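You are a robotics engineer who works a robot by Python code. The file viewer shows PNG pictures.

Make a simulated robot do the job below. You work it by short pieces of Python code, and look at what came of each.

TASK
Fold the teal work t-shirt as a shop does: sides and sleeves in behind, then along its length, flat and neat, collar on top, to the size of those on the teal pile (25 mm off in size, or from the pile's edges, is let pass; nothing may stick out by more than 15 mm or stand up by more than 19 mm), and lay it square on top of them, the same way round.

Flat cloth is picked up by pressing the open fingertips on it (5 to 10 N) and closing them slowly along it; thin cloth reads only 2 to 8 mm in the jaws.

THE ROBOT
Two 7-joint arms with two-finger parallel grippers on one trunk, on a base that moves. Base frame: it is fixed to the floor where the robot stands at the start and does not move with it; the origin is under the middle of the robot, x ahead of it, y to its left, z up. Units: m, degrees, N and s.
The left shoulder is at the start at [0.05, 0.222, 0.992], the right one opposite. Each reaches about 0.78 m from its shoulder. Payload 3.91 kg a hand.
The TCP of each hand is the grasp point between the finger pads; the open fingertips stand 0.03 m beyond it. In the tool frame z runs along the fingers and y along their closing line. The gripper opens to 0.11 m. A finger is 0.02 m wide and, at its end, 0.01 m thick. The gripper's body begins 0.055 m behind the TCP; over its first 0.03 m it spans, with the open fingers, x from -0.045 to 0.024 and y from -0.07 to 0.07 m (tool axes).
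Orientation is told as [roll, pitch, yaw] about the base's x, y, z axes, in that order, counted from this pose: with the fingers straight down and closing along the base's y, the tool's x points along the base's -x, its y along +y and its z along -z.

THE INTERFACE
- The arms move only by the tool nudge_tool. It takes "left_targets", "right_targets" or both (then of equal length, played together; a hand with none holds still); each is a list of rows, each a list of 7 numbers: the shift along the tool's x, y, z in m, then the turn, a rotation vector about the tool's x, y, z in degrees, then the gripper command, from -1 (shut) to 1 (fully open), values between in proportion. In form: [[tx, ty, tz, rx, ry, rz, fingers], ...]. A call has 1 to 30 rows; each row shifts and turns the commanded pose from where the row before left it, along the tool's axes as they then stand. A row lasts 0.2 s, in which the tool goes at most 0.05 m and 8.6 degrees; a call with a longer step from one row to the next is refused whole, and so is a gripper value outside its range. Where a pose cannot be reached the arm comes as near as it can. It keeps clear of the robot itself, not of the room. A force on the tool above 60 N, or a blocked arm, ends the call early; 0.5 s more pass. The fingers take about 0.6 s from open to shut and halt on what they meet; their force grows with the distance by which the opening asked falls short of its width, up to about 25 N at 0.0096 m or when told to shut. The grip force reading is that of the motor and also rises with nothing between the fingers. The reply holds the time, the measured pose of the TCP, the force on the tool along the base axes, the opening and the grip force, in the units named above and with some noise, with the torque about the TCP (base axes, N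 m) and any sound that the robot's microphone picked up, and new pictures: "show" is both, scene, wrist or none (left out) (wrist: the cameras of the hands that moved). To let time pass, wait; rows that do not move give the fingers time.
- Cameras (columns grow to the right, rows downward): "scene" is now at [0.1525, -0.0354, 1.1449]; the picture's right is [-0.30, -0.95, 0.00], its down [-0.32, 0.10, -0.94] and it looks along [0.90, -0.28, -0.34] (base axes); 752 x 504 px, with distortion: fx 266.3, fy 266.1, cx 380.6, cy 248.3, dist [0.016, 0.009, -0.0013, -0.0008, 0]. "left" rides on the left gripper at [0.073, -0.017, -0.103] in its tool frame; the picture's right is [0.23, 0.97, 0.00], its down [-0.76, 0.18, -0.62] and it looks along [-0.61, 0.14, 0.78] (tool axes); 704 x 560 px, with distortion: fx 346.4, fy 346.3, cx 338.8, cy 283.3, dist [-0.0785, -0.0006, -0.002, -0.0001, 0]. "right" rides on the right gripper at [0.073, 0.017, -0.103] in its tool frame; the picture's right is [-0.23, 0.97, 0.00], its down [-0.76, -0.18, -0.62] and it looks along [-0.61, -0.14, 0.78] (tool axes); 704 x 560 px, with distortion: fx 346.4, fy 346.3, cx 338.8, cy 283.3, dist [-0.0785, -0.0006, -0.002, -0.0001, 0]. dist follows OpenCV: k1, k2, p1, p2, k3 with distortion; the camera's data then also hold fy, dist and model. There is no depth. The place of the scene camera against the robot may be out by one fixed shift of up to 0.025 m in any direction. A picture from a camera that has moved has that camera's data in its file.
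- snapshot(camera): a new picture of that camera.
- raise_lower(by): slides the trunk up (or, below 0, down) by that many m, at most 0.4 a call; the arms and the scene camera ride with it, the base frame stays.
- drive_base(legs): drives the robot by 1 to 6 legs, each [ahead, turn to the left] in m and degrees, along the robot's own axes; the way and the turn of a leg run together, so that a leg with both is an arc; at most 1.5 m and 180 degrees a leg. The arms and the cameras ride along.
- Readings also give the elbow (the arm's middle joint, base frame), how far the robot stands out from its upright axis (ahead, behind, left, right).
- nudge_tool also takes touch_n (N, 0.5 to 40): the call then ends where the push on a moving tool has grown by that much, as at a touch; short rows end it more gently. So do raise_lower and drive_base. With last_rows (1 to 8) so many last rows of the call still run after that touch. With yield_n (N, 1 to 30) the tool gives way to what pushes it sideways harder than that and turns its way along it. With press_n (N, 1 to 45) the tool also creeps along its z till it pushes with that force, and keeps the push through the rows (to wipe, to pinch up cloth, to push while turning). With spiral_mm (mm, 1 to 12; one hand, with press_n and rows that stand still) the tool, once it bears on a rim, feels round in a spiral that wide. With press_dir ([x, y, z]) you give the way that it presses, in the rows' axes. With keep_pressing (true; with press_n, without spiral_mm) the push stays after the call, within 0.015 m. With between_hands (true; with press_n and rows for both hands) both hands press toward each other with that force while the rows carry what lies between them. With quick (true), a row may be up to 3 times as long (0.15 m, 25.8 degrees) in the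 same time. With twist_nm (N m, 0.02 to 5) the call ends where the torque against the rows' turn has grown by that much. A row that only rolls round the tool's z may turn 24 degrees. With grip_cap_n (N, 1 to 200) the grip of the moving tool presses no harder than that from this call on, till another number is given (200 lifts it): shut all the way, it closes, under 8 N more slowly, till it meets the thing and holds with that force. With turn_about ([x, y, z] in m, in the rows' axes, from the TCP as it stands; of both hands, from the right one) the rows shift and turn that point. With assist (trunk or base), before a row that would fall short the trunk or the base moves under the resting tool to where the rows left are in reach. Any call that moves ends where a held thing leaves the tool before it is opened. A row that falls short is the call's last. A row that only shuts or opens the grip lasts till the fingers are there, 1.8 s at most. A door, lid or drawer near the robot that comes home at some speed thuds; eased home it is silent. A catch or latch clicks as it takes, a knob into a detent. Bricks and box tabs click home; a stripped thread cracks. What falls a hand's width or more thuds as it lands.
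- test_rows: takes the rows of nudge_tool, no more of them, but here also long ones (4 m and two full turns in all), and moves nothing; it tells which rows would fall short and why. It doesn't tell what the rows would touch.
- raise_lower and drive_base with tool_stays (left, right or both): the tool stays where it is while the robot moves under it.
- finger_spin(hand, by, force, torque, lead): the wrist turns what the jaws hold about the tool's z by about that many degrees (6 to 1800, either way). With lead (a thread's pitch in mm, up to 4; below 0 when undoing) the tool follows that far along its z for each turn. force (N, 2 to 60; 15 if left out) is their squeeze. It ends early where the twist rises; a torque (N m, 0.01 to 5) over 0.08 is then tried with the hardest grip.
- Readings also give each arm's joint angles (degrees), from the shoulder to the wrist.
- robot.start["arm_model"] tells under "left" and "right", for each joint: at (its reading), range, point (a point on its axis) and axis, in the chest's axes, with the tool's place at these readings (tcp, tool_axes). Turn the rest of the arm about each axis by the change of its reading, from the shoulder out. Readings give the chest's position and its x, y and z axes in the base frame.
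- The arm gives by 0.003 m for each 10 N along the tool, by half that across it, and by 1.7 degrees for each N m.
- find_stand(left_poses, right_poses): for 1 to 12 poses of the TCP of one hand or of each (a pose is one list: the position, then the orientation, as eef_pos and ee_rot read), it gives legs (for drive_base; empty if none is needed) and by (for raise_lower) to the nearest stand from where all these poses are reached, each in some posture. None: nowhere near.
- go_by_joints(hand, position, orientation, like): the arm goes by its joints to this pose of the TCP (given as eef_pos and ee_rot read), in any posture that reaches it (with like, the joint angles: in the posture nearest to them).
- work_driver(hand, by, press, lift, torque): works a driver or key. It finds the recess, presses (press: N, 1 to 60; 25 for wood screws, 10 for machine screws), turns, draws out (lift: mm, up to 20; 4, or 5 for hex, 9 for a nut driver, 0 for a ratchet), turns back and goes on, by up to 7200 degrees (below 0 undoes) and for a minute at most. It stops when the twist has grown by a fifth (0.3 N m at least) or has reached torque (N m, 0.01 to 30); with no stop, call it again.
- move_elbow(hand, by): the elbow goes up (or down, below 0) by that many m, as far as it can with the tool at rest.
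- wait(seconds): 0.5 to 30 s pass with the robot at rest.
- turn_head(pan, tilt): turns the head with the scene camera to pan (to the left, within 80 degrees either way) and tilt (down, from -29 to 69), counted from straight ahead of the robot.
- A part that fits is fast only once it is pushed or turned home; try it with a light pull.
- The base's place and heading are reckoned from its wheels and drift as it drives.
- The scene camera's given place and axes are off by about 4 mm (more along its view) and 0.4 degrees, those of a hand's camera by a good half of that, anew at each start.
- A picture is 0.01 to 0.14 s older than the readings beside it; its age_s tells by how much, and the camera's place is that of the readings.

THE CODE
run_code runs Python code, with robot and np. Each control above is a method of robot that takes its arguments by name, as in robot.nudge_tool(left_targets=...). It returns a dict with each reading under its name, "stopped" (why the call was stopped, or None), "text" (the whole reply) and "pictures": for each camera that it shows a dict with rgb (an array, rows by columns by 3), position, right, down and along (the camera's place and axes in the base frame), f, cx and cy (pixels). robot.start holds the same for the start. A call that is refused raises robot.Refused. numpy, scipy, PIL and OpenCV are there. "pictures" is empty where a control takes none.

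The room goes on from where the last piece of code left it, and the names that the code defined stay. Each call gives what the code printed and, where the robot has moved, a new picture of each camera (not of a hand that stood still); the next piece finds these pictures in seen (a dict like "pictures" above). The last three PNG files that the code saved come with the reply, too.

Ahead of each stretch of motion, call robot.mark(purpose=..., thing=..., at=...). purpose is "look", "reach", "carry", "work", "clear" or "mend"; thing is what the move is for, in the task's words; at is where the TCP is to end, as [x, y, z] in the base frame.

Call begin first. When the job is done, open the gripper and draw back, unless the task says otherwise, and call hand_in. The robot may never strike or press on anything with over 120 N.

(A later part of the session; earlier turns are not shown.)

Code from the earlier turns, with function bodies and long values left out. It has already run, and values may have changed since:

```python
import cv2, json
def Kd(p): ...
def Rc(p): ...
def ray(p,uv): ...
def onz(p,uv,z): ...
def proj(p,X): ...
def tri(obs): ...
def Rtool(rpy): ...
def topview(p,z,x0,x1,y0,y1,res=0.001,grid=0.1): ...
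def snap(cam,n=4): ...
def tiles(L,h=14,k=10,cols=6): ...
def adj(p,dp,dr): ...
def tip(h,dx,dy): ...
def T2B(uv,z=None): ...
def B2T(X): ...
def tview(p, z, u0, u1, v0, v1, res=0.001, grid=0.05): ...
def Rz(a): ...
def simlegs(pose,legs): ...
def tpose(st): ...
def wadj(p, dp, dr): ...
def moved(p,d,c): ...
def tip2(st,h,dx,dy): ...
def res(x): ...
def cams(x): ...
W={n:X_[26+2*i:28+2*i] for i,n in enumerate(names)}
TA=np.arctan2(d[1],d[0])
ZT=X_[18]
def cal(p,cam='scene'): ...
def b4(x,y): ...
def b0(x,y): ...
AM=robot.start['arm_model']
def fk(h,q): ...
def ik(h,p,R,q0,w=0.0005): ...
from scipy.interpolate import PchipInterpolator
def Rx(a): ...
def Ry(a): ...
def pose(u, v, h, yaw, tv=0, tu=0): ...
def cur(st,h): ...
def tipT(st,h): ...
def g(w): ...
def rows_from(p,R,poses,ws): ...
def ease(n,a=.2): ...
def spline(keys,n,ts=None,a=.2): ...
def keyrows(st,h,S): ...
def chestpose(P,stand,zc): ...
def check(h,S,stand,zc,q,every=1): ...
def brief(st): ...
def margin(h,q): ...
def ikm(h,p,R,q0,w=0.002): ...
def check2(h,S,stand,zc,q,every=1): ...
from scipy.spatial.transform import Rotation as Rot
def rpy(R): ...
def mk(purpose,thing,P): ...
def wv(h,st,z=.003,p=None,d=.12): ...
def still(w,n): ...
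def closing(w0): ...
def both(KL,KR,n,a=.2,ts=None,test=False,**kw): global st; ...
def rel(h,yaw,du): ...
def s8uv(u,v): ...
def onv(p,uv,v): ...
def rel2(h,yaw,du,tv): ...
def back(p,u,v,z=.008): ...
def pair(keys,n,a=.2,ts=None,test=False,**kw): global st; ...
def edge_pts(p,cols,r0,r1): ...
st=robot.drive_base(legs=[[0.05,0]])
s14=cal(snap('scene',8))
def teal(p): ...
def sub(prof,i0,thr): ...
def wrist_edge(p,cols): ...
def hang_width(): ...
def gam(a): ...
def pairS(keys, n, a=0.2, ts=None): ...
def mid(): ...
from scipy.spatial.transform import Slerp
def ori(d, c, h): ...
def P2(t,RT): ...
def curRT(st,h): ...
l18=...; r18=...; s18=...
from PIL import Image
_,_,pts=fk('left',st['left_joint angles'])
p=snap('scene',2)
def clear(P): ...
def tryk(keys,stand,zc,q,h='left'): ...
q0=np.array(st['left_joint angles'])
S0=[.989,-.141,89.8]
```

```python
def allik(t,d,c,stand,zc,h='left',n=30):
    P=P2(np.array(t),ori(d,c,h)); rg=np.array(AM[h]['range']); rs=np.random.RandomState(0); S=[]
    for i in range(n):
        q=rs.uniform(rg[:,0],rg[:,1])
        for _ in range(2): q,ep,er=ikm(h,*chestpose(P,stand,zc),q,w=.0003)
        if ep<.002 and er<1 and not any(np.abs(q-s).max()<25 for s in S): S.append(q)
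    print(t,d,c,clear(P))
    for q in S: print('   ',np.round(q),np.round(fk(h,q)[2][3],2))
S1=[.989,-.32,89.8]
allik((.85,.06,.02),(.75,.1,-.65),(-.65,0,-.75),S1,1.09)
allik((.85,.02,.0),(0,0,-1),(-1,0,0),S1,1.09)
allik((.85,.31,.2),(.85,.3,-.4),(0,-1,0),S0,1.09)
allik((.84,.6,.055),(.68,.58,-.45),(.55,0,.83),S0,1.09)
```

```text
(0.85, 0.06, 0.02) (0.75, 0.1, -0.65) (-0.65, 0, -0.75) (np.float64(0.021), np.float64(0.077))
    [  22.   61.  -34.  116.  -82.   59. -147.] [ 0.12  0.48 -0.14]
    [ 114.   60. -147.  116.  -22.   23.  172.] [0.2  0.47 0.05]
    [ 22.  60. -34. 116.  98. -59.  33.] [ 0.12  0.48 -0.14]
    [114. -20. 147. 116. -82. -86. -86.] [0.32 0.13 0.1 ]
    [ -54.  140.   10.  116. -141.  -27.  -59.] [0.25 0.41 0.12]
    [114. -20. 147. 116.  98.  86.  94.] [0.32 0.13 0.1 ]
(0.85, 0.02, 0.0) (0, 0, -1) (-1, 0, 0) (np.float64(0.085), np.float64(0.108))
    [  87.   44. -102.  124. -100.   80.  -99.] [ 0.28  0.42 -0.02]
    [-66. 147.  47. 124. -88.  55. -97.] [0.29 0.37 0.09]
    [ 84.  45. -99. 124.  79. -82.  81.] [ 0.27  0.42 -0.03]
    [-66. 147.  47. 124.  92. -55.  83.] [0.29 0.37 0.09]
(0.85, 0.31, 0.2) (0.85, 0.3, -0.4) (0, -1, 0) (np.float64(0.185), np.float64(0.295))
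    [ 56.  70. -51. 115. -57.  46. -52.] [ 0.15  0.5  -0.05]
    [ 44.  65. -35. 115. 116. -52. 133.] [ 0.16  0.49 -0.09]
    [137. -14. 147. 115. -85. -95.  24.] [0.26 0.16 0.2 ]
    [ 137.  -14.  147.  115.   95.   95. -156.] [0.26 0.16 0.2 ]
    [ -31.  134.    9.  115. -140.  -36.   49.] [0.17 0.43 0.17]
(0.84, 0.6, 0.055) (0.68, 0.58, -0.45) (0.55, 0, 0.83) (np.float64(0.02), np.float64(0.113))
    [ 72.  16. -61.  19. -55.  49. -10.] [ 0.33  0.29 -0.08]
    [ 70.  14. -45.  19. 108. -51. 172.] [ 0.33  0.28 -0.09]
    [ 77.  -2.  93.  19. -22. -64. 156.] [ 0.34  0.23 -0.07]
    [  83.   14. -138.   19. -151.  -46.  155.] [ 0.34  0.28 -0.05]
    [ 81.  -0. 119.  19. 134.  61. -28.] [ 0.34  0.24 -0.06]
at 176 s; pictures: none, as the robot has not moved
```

```python
def traj(h,keys,n,a=.2,ts=None):
    # keys: (tip, RT, w); starts from the present pose
    K=[(tipT(st,h),curRT(st,h),keys[0][2] if W[h] is None else W[h])]+list(keys)
    T=np.array([k[0] for k in K],float); Rs=Rot.from_matrix([k[1] for k in K]); ws=np.array([k[2] for k in K],float)
    if ts is None:
        d=np.linalg.norm(np.diff(T,axis=0),axis=1)+.2*(Rs[:-1].inv()*Rs[1:]).magnitude()+1e-4; ts=np.r_[0,np.cumsum(d)]
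    ts=np.array(ts,float)/ts[-1]; s=np.minimum(ease(n,a),1)
    Tt=PchipInterpolator(ts,T)(s); Rt=Slerp(ts,Rs)(s).as_matrix(); wt=np.interp(s,ts,ws)
    return [P2(t,R) for t,R in zip(Tt,Rt)],wt
W={'left':.05,'right':.05}
def go(L=None,R=None,n=10,a=.2,ts=None,test=False,**kw):
    global st
    args={}; last={}
    for h,K in (('left',L),('right',R)):
        if K is not None:
            Ps,ws=traj(h,K,n,a,ts); args[h+'_targets']=rows_from(*cur(st,h),Ps,ws); last[h]=ws[-1]
    if test:
        for k,r in args.items():
            r=np.array(r); print(k,'max step',np.linalg.norm(r[:,:3],axis=1).max().round(3),np.linalg.norm(r[:,3:6],axis=1).max().round(1))
        return robot.test_rows(**args)['text']
    st=robot.nudge_tool(**args,**kw); W.update(last); brief(st)
def K(h,t,d,c,w): return (np.array(t,float),ori(d,c,h),w)
def sym(keys,uc):
    # keys: (half spacing, v, h, d, c, w)
    return [K('left',(uc-s,v,z),d,c,w) for s,v,z,d,c,w in keys],[K('right',(uc+s,v,z),d,c,w) for s,v,z,d,c,w in keys]
def simq(h,keys,n,stand,zc,q,every=3,a=.2,ts=None):
    Ps,_=traj(h,keys,n,a,ts)
    for i,P in enumerate(Ps):
        q,ep,er=ikm(h,*chestpose(P,stand,zc),np.array(q,float))
        if i%every==0 or i==n-1 or ep>.002 or er>1: print(i,np.round(q),round(ep,3),round(er,1),*clear(P))
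    return q
dF,cF=(.68,.58,-.45),(.55,0,.83)
L,R=sym([(.2,.42,.2,(.45,.7,-.55),(.8,-.6,0),.047),(.215,.548,.215,dF,cF,.045)],.987)
print(go(L,R,24,test=True))
simq('left',L,24,S0,1.232,st['left_joint angles'])
```

```text
left_targets max step 0.014 6.6
right_targets max step 0.014 6.8
every row is in reach
0 [  95.   59. -130.  132.   12.  -51. -163.] 0.0 0.0 0.144 0.222
3 [  93.   63. -122.  129.   19.  -44. -161.] 0.0 0.0 0.154 0.248
6 [  93.   65. -117.  121.   31.  -33. -155.] 0.0 0.0 0.173 0.282
9 [  92.   64. -114.  113.   40.  -23. -146.] 0.0 0.0 0.193 0.303
12 [  95.   61. -117.  103.   53.  -13. -139.] 0.0 0.0 0.208 0.311
15 [  62.   57.  -70.   90.   90.  -30. -172.] 0.0 0.2 0.195 0.311
18 [  49.   42.  -40.   74.   90.  -49. -172.] 0.001 0.6 0.186 0.298
21 [  52.   31.  -28.   57.   90.  -58. -172.] 0.0 0.0 0.181 0.279
23 [  53.   28.  -25.   52.   89.  -59. -172.] 0.0 0.0 0.18 0.273
at 176 s; pictures: scene
```

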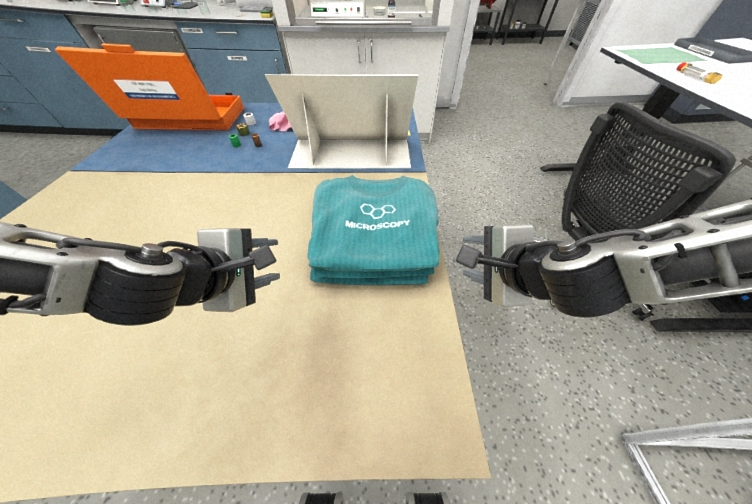

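```python
Q={}
for h,KK in (('left',L),('right',R)):
    P=P2(*KK[-1][:2]); q,ep,er=ikm(h,*chestpose(P,S0,1.232),np.array([72,35,-75,55,-45,40,-15.]),w=.004); Q[h]=(P,q); print(h,np.round(q),ep,er)
    qa=np.array(st[h+'_joint angles'])
    for s in np.linspace(0,1,6):
        p,Rr,_=fk(h,qa+(q-qa)*s); Rb=Rz(np.degrees(TA)+S0[2]); pw=Rb@p+T2B(S0[:2],1.232); Rw=Rb@Rr
        print('  ',np.round(B2T(pw+.03*Rw[:,2])-[0,0,ZT],3),*clear((pw,Rw)))
```

```text
left [ 71.  41. -76.  52. -44.  41.  -1.] 5.50365314930993e-07 0.0003853106875077371
   [0.811 0.297 0.14 ] 0.143 0.219
   [0.859 0.389 0.182] 0.155 0.27
   [0.881 0.457 0.225] 0.198 0.314
   [0.873 0.507 0.253] 0.227 0.338
   [0.834 0.54  0.251] 0.207 0.327
   [0.772 0.548 0.215] 0.18 0.273
right [ 71.  40. -76.  52. -44.  41.  -1.] 5.649312766003899e-07 0.0004090548757944582
   [1.166 0.306 0.139] 0.142 0.214
   [1.112 0.394 0.18 ] 0.154 0.267
   [1.086 0.459 0.225] 0.197 0.314
   [1.095 0.507 0.252] 0.228 0.338
   [1.136 0.54  0.251] 0.208 0.328
   [1.202 0.548 0.215] 0.18 0.273
at 176 s; pictures: none, as the robot has not moved
```

```python
for h in ('left','right'):
    P,q=Q[h]; mk('mend','teal work t-shirt',P)
    st=robot.go_by_joints(hand=h,position=[float(a) for a in P[0]],orientation=rpy(P[1]),like=[float(a) for a in q])
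brief(st)
if st['stopped'] is None and min(tipT(st,'left')[2],tipT(st,'right')[2])>.2:
    robot.mark(purpose='mend',thing='teal work t-shirt',at=[float(a) for a in Q['right'][0][0]-[0,0,.13]])
    st=robot.raise_lower(by=-0.13); brief(st)
l19,r19,s19=cal(snap('left'),'left'),cal(snap('right'),'right'),cal(snap('scene'))
```

```text
t 182.9 stopped None stand [ 0.9893 -0.1407 89.7803] chest z 1.2313
left tip [0.772  0.5481 0.2152] F [-0.1338 -1.6499  0.1   ] w 0.0502 0.1 [70.4, 40.2, -75.1, 51.7, -45.4, 41.6, -0.8]
right tip [1.2025 0.5486 0.215 ] F [-0.4231 -0.5839  2.1   ] w 0.0493 0.0 [70.6, 39.5, -75.6, 51.4, -44.6, 41.3, -1.1]
t 185.2 stopped None stand [ 0.9893 -0.1407 89.7803] chest z 1.1017
left tip [0.7716 0.548  0.0856] F [-0.3106 -2.0356  0.8   ] w 0.0502 0.0 [70.4, 40.2, -74.9, 51.7, -45.5, 41.6, -0.8]
right tip [1.203  0.5483 0.0855] F [1.1597 0.3242 0.1   ] w 0.0493 0.0 [70.3, 39.6, -75.0, 51.5, -45.2, 41.4, -0.9]
at 185 s; pictures: scene, right, left
```

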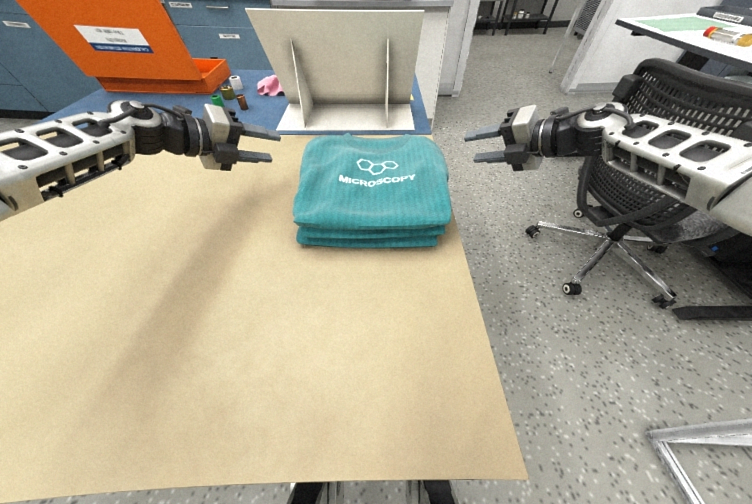

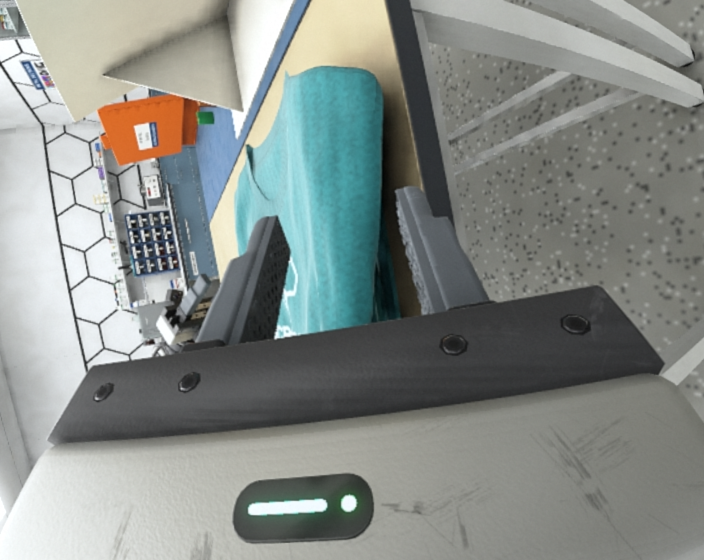

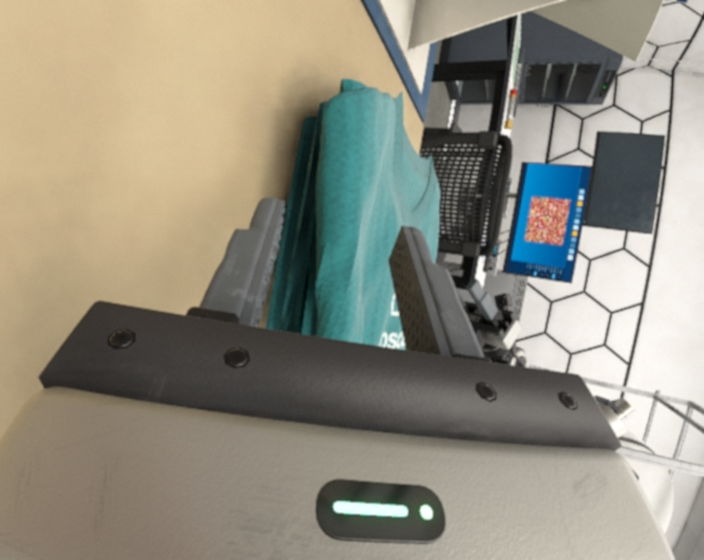

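```python
def uview(p,u,v0,v1,h0,h1,res=.00025,grid=.02,flip=False):
    vs=np.arange(v0,v1,res); hs=np.arange(h1,h0,-res)
    if flip: vs=vs[::-1]
    H,V=np.meshgrid(hs,vs,indexing='ij')
    uv=proj(p,T2B(np.c_[np.full(V.size,u),V.ravel()],ZT+H.ravel())).astype(np.float32)
    o=np.ascontiguousarray(gam(cv2.remap(p['rgb'],uv[:,0].reshape(V.shape),uv[:,1].reshape(V.shape),cv2.INTER_CUBIC)))
    for hh in np.arange(np.ceil(h0/.01)*.01,h1,.01):
        i=int(round((h1-hh)/res)); cv2.putText(o,'%.2f'%hh,(2,i+4),0,.4,(255,0,0),1)
        for v in np.arange(np.ceil(v0/grid)*grid,v1,grid):
            j=int(np.argmin(abs(vs-v))); cv2.drawMarker(o,(j,i),(255,0,0),0,4,1)
    for v in np.arange(np.ceil(v0/grid)*grid,v1,grid):
        j=int(np.argmin(abs(vs-v))); cv2.putText(o,'%.2f'%v,(j-16,12),0,.4,(255,0,0),1)
    return o
Image.fromarray(np.vstack([uview(l19,.825,.48,.72,-.02,.11,.0002,flip=True),uview(r19,1.15,.48,.72,-.02,.11,.0002)])).save('a.png')
Image.fromarray(gam(s19['rgb'][110:270,270:480])).resize((1260,960),Image.BICUBIC).save('b.png')
print(B2T(l19['position'])-[0,0,ZT],B2T(r19['position'])-[0,0,ZT],B2T(s19['position'])-[0,0,ZT])
```

```text
[0.6363 0.5303 0.1555] [1.3373 0.5282 0.1522] [1.001  0.0015 0.3899]
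at 185 s; pictures: a.png, b.png
```

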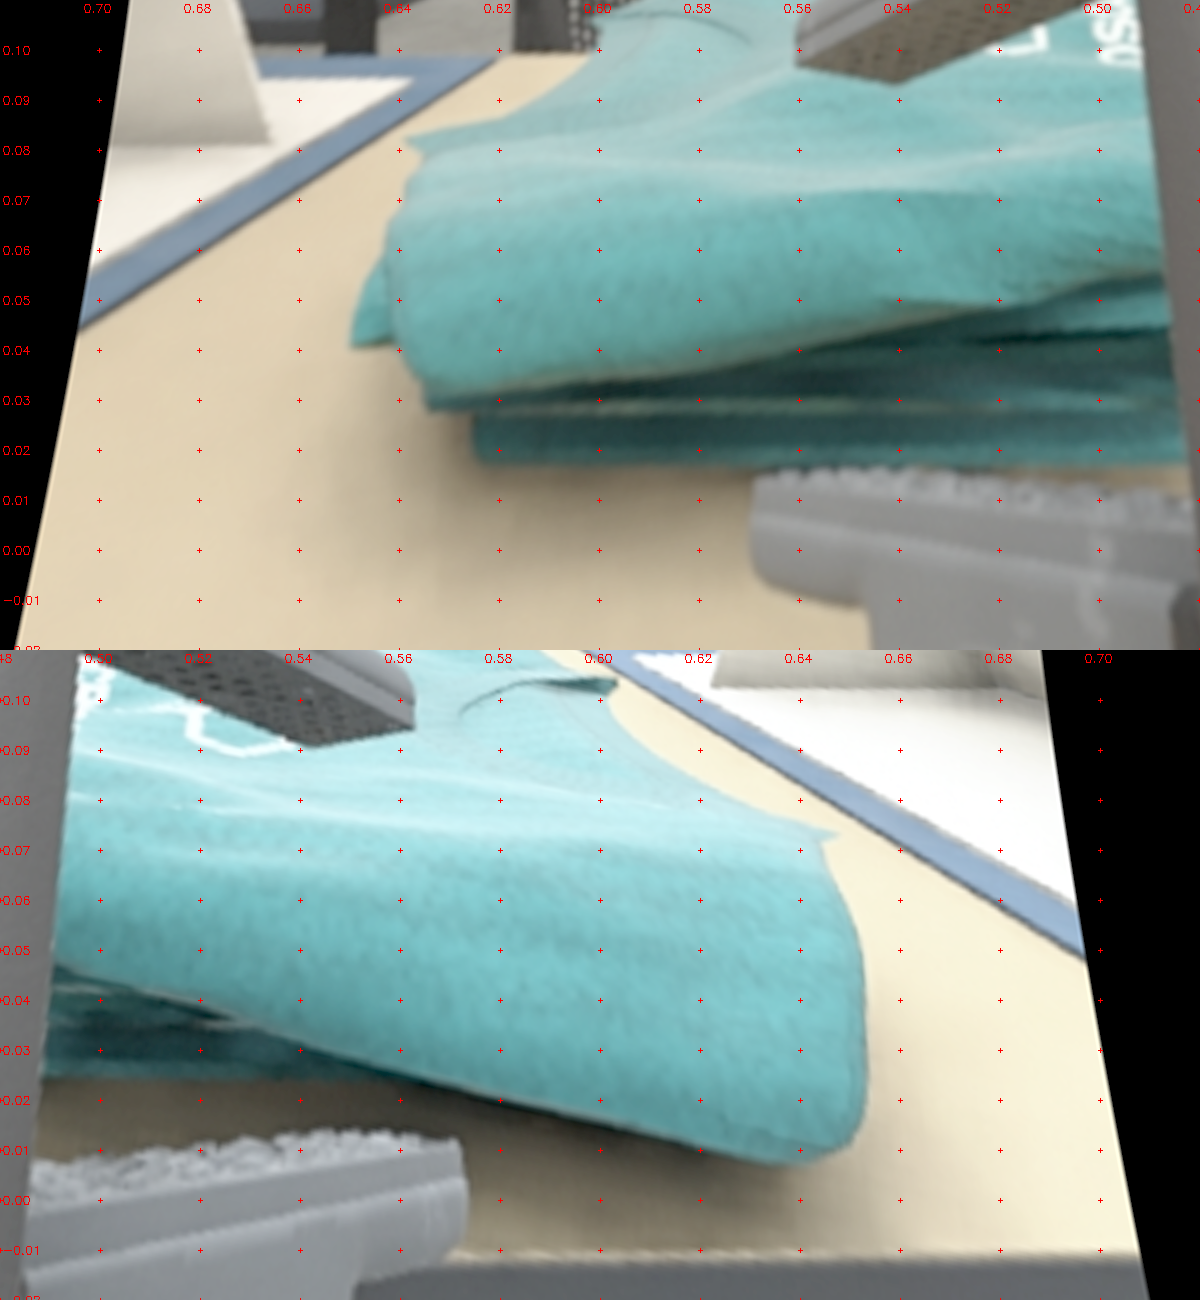

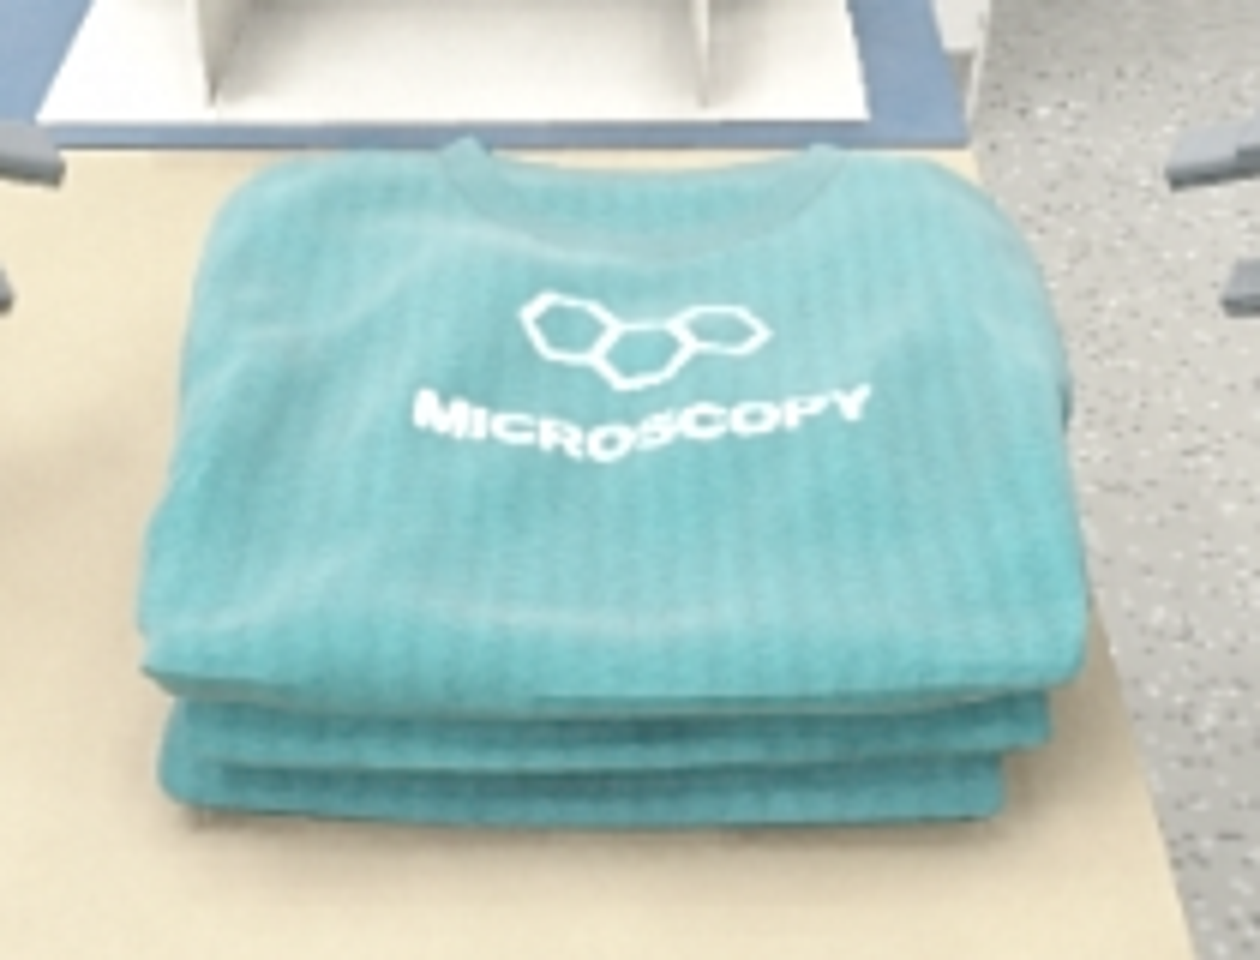

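```python
dG,cG=(.55,.73,-.40),(.44,.15,.88)
tryk([((.835,.62,.06),dG,cG),((.835,.63,.06),dG,cG)],S0,1.10,st['left_joint angles'])
L=[K('left',(.803,.57,.055),dG,cG,.05),K('left',(.838,.602,.05),dG,cG,.05)]
R=[K('right',(1.172,.55,.05),dG,cG,.064),K('right',(1.126,.578,.046),dG,cG,.064)]
t=go(L,R,11,ts=[0,1,2],test=True); print(t)
print([clear(P) for P in traj('left',L,11,ts=[0,1,2])[0]][-3:])
if 'every row' in t:
    mk('mend','teal work t-shirt',P2(*L[-1][:2]))
    go(L,R,11,ts=[0,1,2])
    l20,r20,s20=cal(snap('left'),'left'),cal(snap('right'),'right'),cal(snap('scene'))
    Image.fromarray(gam(s20['rgb'][100:270,250:500])).resize((1250,850),Image.BICUBIC).save('b.png')
```

```text
(0.835, 0.62, 0.06) [ 70.  21. -72.  33. -50.  28.   8.] 0.0 0.0 clr (np.float64(0.021), np.float64(0.106)) elbow [ 0.32  0.31 -0.09]
(0.835, 0.63, 0.06) [ 70.  16. -67.  22. -50.  33.   2.] 0.0 0.0 clr (np.float64(0.021), np.float64(0.106)) elbow [ 0.33  0.28 -0.09]
left_targets max step 0.012 3.6
right_targets max step 0.013 3.5
every row is in reach
[(np.float64(0.012), np.float64(0.096)), (np.float64(0.011), np.float64(0.096)), (np.float64(0.011), np.float64(0.096))]
t 187.9 stopped None stand [ 0.9893 -0.1407 89.7803] chest z 1.1017
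left tip [0.8388 0.6023 0.0495] F [-0.7444 -2.3034  0.5   ] w 0.0502 0.0 [68.4, 25.8, -78.0, 42.7, -47.0, 22.3, 10.6]
right tip [1.1255 0.578  0.0453] F [ 1.3338 -0.1445  0.3   ] w 0.0623 0.1 [69.6, 30.6, -85.5, 54.8, -49.6, 14.6, 19.0]
["left joints allow a turn about the tool's z of: [190.0, -210.0]", "right joints allow a turn about the tool's z of: [230.0, -200.0]"]
at 188 s; pictures: scene, right, left, b.png
```

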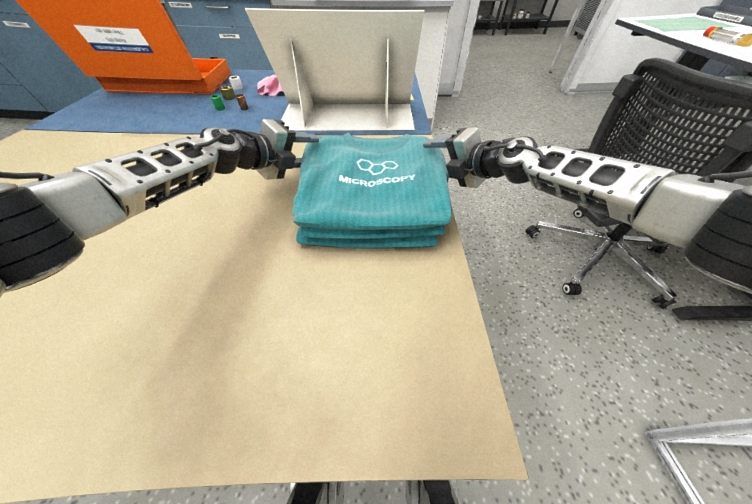

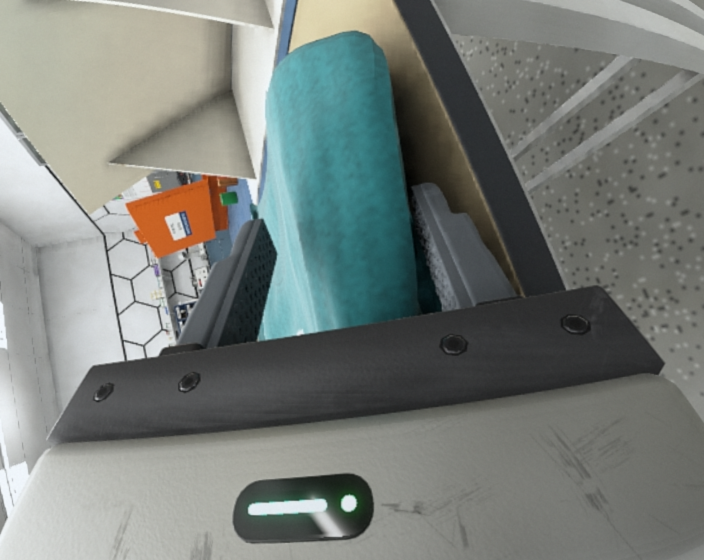

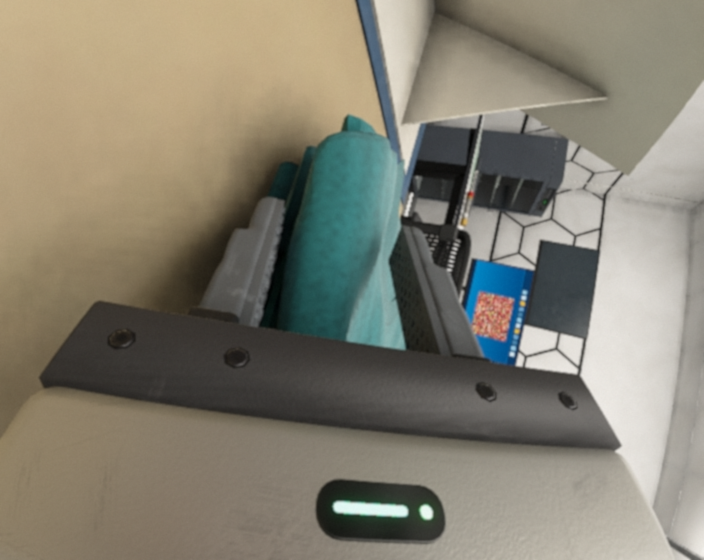

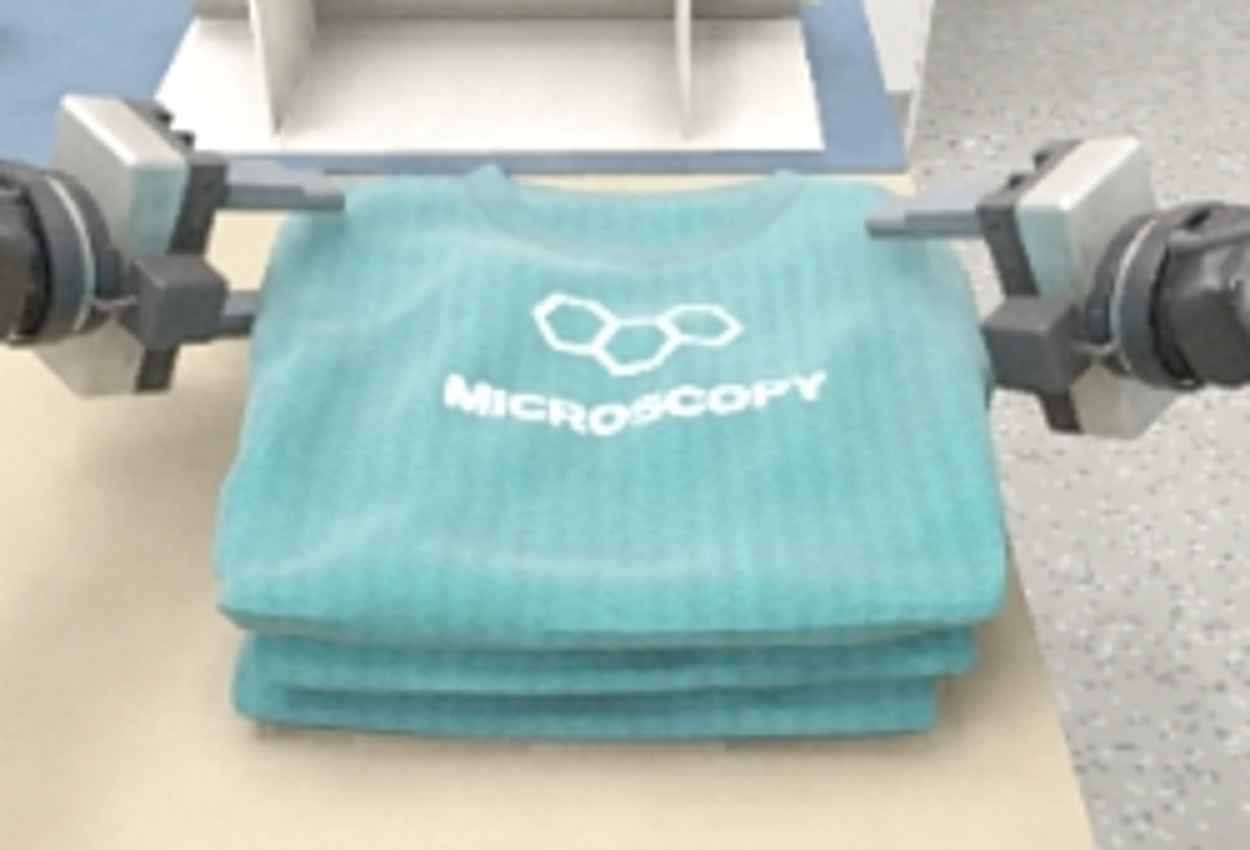

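```python
L=[K('left',(.838,.61,.053),dG,cG,.038),K('left',(.838,.618,.058),dG,cG,.018),K('left',(.838,.62,.062),dG,cG,0),K('left',(.838,.62,.062),dG,cG,0)]
R=[K('right',(1.128,.602,.051),dG,cG,.04),K('right',(1.131,.617,.058),dG,cG,.018),K('right',(1.132,.62,.062),dG,cG,0),K('right',(1.132,.62,.062),dG,cG,0)]
t=go(L,R,12,a=.05,ts=[0,1,2,2.7,3.3],test=True); print(t)
if 'every row' in t:
    mk('mend','teal work t-shirt',P2(*L[-1][:2]))
    go(L,R,12,a=.05,ts=[0,1,2,2.7,3.3])
    l21,r21,s21=cal(snap('left'),'left'),cal(snap('right'),'right'),cal(snap('scene'))
    Image.fromarray(gam(s21['rgb'][100:270,250:500])).resize((1250,850),Image.BICUBIC).save('b.png')
```

```text
left_targets max step 0.003 0.1
right_targets max step 0.007 0.1
every row is in reach
t 195.6 stopped None stand [ 0.9893 -0.1407 89.7803] chest z 1.1017
left tip [0.8378 0.6194 0.0614] F [ 1.0555 -3.1283 -0.2   ] w 0.007 5.0 [70.3, 20.8, -75.4, 32.8, -46.0, 27.3, 6.9]
right tip [1.1314 0.6195 0.0621] F [ 0.067  -1.0419  0.    ] w 0.007 14.6 [70.9, 19.8, -76.7, 32.8, -46.5, 26.5, 8.7]
["left joints allow a turn about the tool's z of: [180.0, -190.0]", "right joints allow a turn about the tool's z of: [190.0, -190.0]"]
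at 196 s; pictures: scene, right, left, b.png
```

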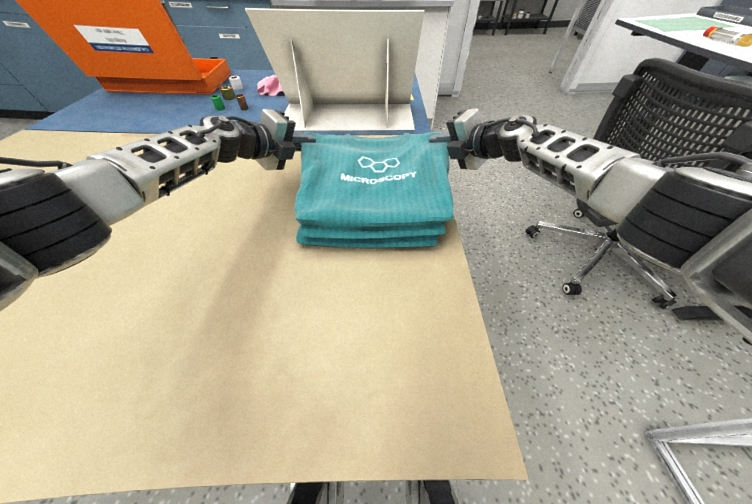

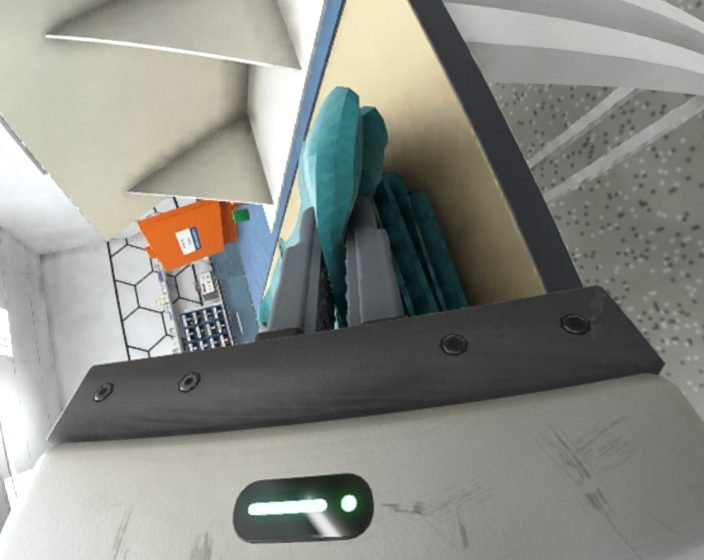

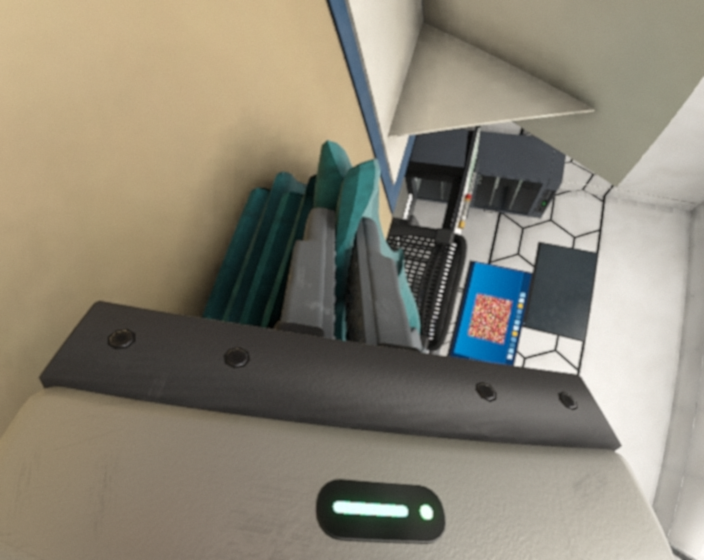

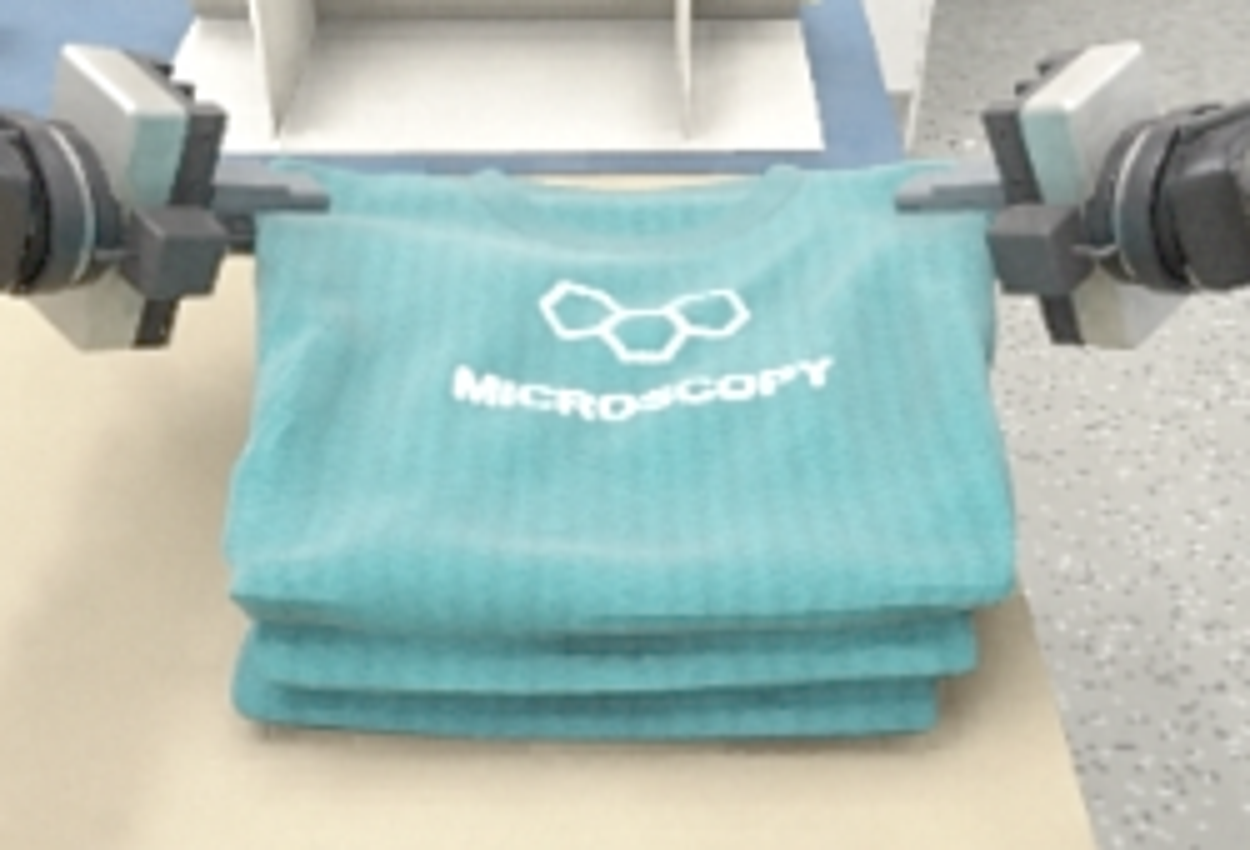

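```python
a=cv2.resize(gam(l21['rgb'][110:350,190:440]),None,fx=3,fy=3,interpolation=cv2.INTER_CUBIC)
b=cv2.resize(gam(r21['rgb'][80:330,250:490]),None,fx=3,fy=3,interpolation=cv2.INTER_CUBIC)
Image.fromarray(np.hstack([np.rot90(a,1),np.rot90(b,-1)[:,:]] ) if False else np.hstack([cv2.resize(np.ascontiguousarray(np.rot90(a,1)),(740,740)),cv2.resize(np.ascontiguousarray(np.rot90(b,-1)),(740,740))])).save('a.png')
```

```text
at 196 s; pictures: a.png
```

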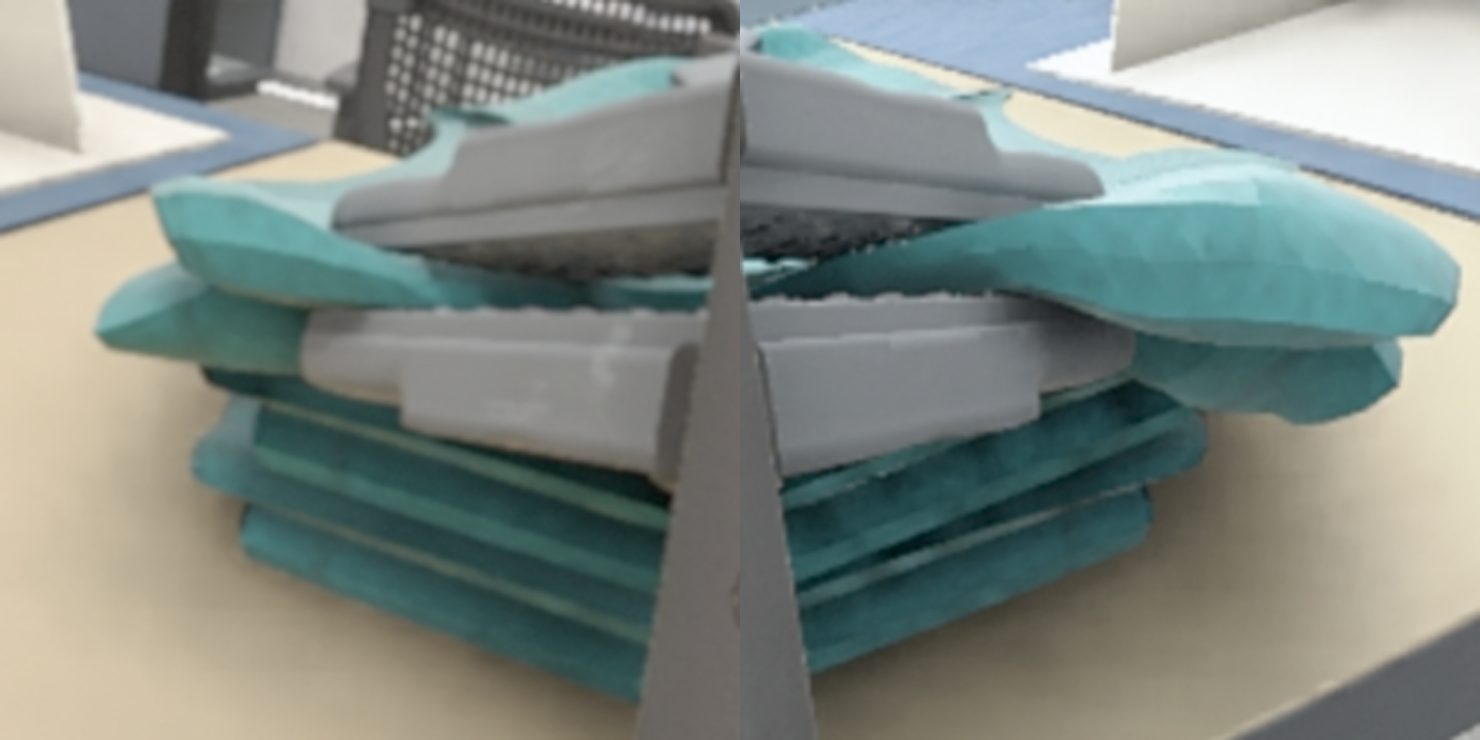

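```python
uc=.9846
L,R=sym([(.147,.595,.125,(.62,.66,-.42),(.55,-.3,.75),0),(.146,.51,.205,(.77,.47,-.42),(.55,-.72,.35),0),(.146,.40,.24,(.85,.3,-.4),(.3,-.95,0),0)],uc)
print(go(L,R,18,test=True))
q=simq('left',L,18,S0,1.10,st['left_joint angles'])
tryk([((.8386,.22,.24),(.85,.3,-.4),(.3,-.95,0)),((.8386,.17,.19),(.85,.15,-.48),(-.05,-.95,-.3)),((.8386,.11,.11),(.8,0,-.58),(-.4,-.7,-.55)),((.8386,.07,.028),(.76,-.1,-.63),(-.63,-.15,-.75))],S1,1.10,q)
```

```text
left_targets max step 0.022 7.0
right_targets max step 0.022 7.1
every row is in reach
0 [ 70.  22. -72.  35. -51.  28.   9.] 0.0 0.0 0.026 0.112
3 [ 71.  26. -68.  43. -63.  33.   4.] 0.0 0.0 0.063 0.167
6 [ 72.  32. -64.  53. -67.  41.  -8.] 0.0 0.0 0.111 0.228
9 [ 73.  39. -61.  64. -65.  48. -21.] 0.0 0.0 0.16 0.28
12 [ 73.  47. -60.  75. -61.  53. -35.] 0.0 0.0 0.198 0.313
15 [ 72.  55. -59.  87. -56.  56. -47.] 0.0 0.0 0.228 0.332
17 [ 72.  57. -59.  91. -54.  56. -50.] 0.0 0.0 0.232 0.336
(0.8386, 0.22, 0.24) [ 72.  57. -60.  91. -54.  56. -50.] 0.0 0.0 clr (np.float64(0.232), np.float64(0.336)) elbow [ 0.22  0.46 -0.04]
(0.8386, 0.17, 0.19) [ 66.  60. -59.  96. -53.  62. -78.] 0.0 0.0 clr (np.float64(0.172), np.float64(0.289)) elbow [ 0.2   0.47 -0.06]
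(0.8386, 0.11, 0.11) [  56.   63.  -59.  102.  -57.   65. -109.] 0.0 0.0 clr (np.float64(0.094), np.float64(0.205)) elbow [ 0.18  0.48 -0.08]
(0.8386, 0.07, 0.028) [  39.   59.  -50.  103.  -67.   68. -149.] 0.0 0.0 clr (np.float64(0.021), np.float64(0.101)) elbow [ 0.16  0.47 -0.12]
at 196 s; pictures: scene
```

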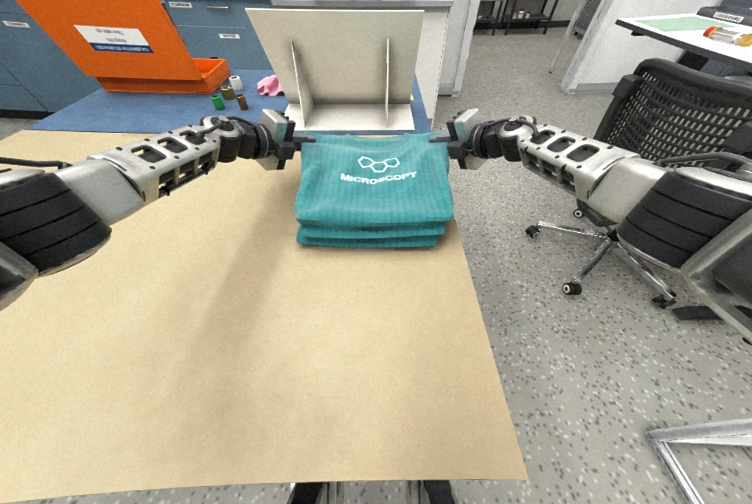

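```python
mk('mend','teal work t-shirt',P2(*L[-1][:2]))
go(L,R,18)
l22,r22,s22=cal(snap('left'),'left'),cal(snap('right'),'right'),cal(snap('scene'))
```

```text
t 199.6 stopped None stand [ 0.9893 -0.1407 89.7803] chest z 1.1017
left tip [0.8408 0.3999 0.2409] F [ 1.7866 -1.3632  0.4   ] w 0.0066 3.8 [74.6, 57.2, -63.1, 90.4, -51.8, 54.6, -51.6]
right tip [1.1287 0.3982 0.2389] F [-3.2757  0.4899 -0.4   ] w 0.007 15.9 [74.4, 56.7, -63.7, 91.6, -52.5, 52.8, -50.7]
["left joints allow a turn about the tool's z of: [130.0, -270.0]", "right joints allow a turn about the tool's z of: [270.0, -130.0]"]
at 201 s; pictures: scene, right, left
```

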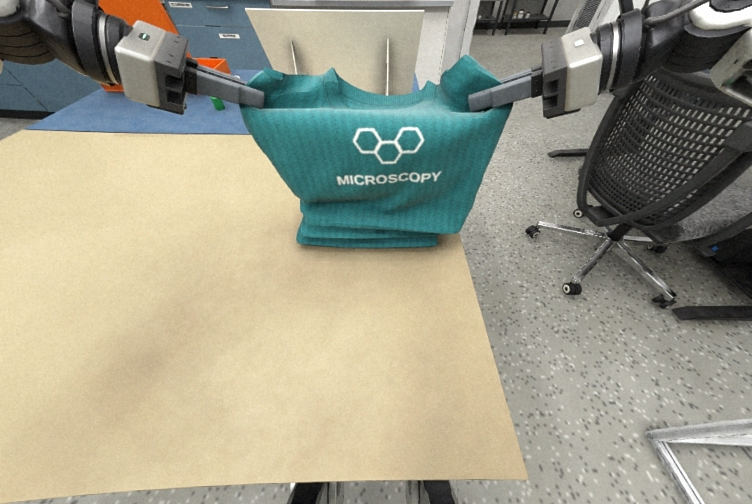

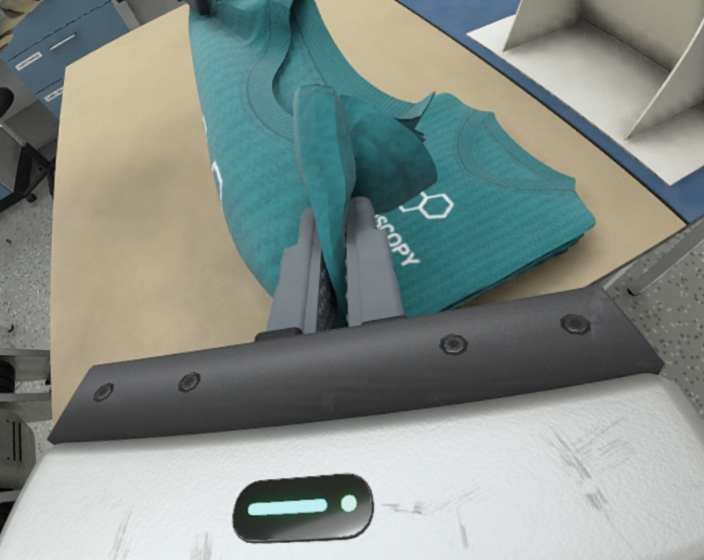

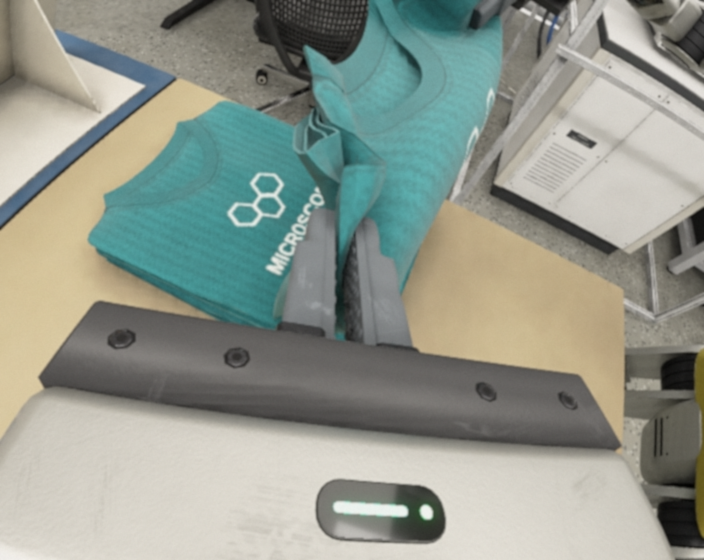

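```python
l22,r22,s22=cal(snap('left',8),'left'),cal(snap('right',8),'right'),cal(snap('scene',8))
Image.fromarray(cv2.resize(gam(l22['rgb'][0:350,220:520]),None,fx=3.2,fy=3.2,interpolation=cv2.INTER_CUBIC)).save('a.png')
Image.fromarray(cv2.resize(gam(r22['rgb'][0:350,170:470]),None,fx=3.2,fy=3.2,interpolation=cv2.INTER_CUBIC)).save('b.png')
Image.fromarray(cv2.resize(gam(s22['rgb'][40:260,220:530]),None,fx=4.5,fy=4.5,interpolation=cv2.INTER_CUBIC)).save('c.png')
```

```text
at 202 s; pictures: a.png, b.png, c.png
```

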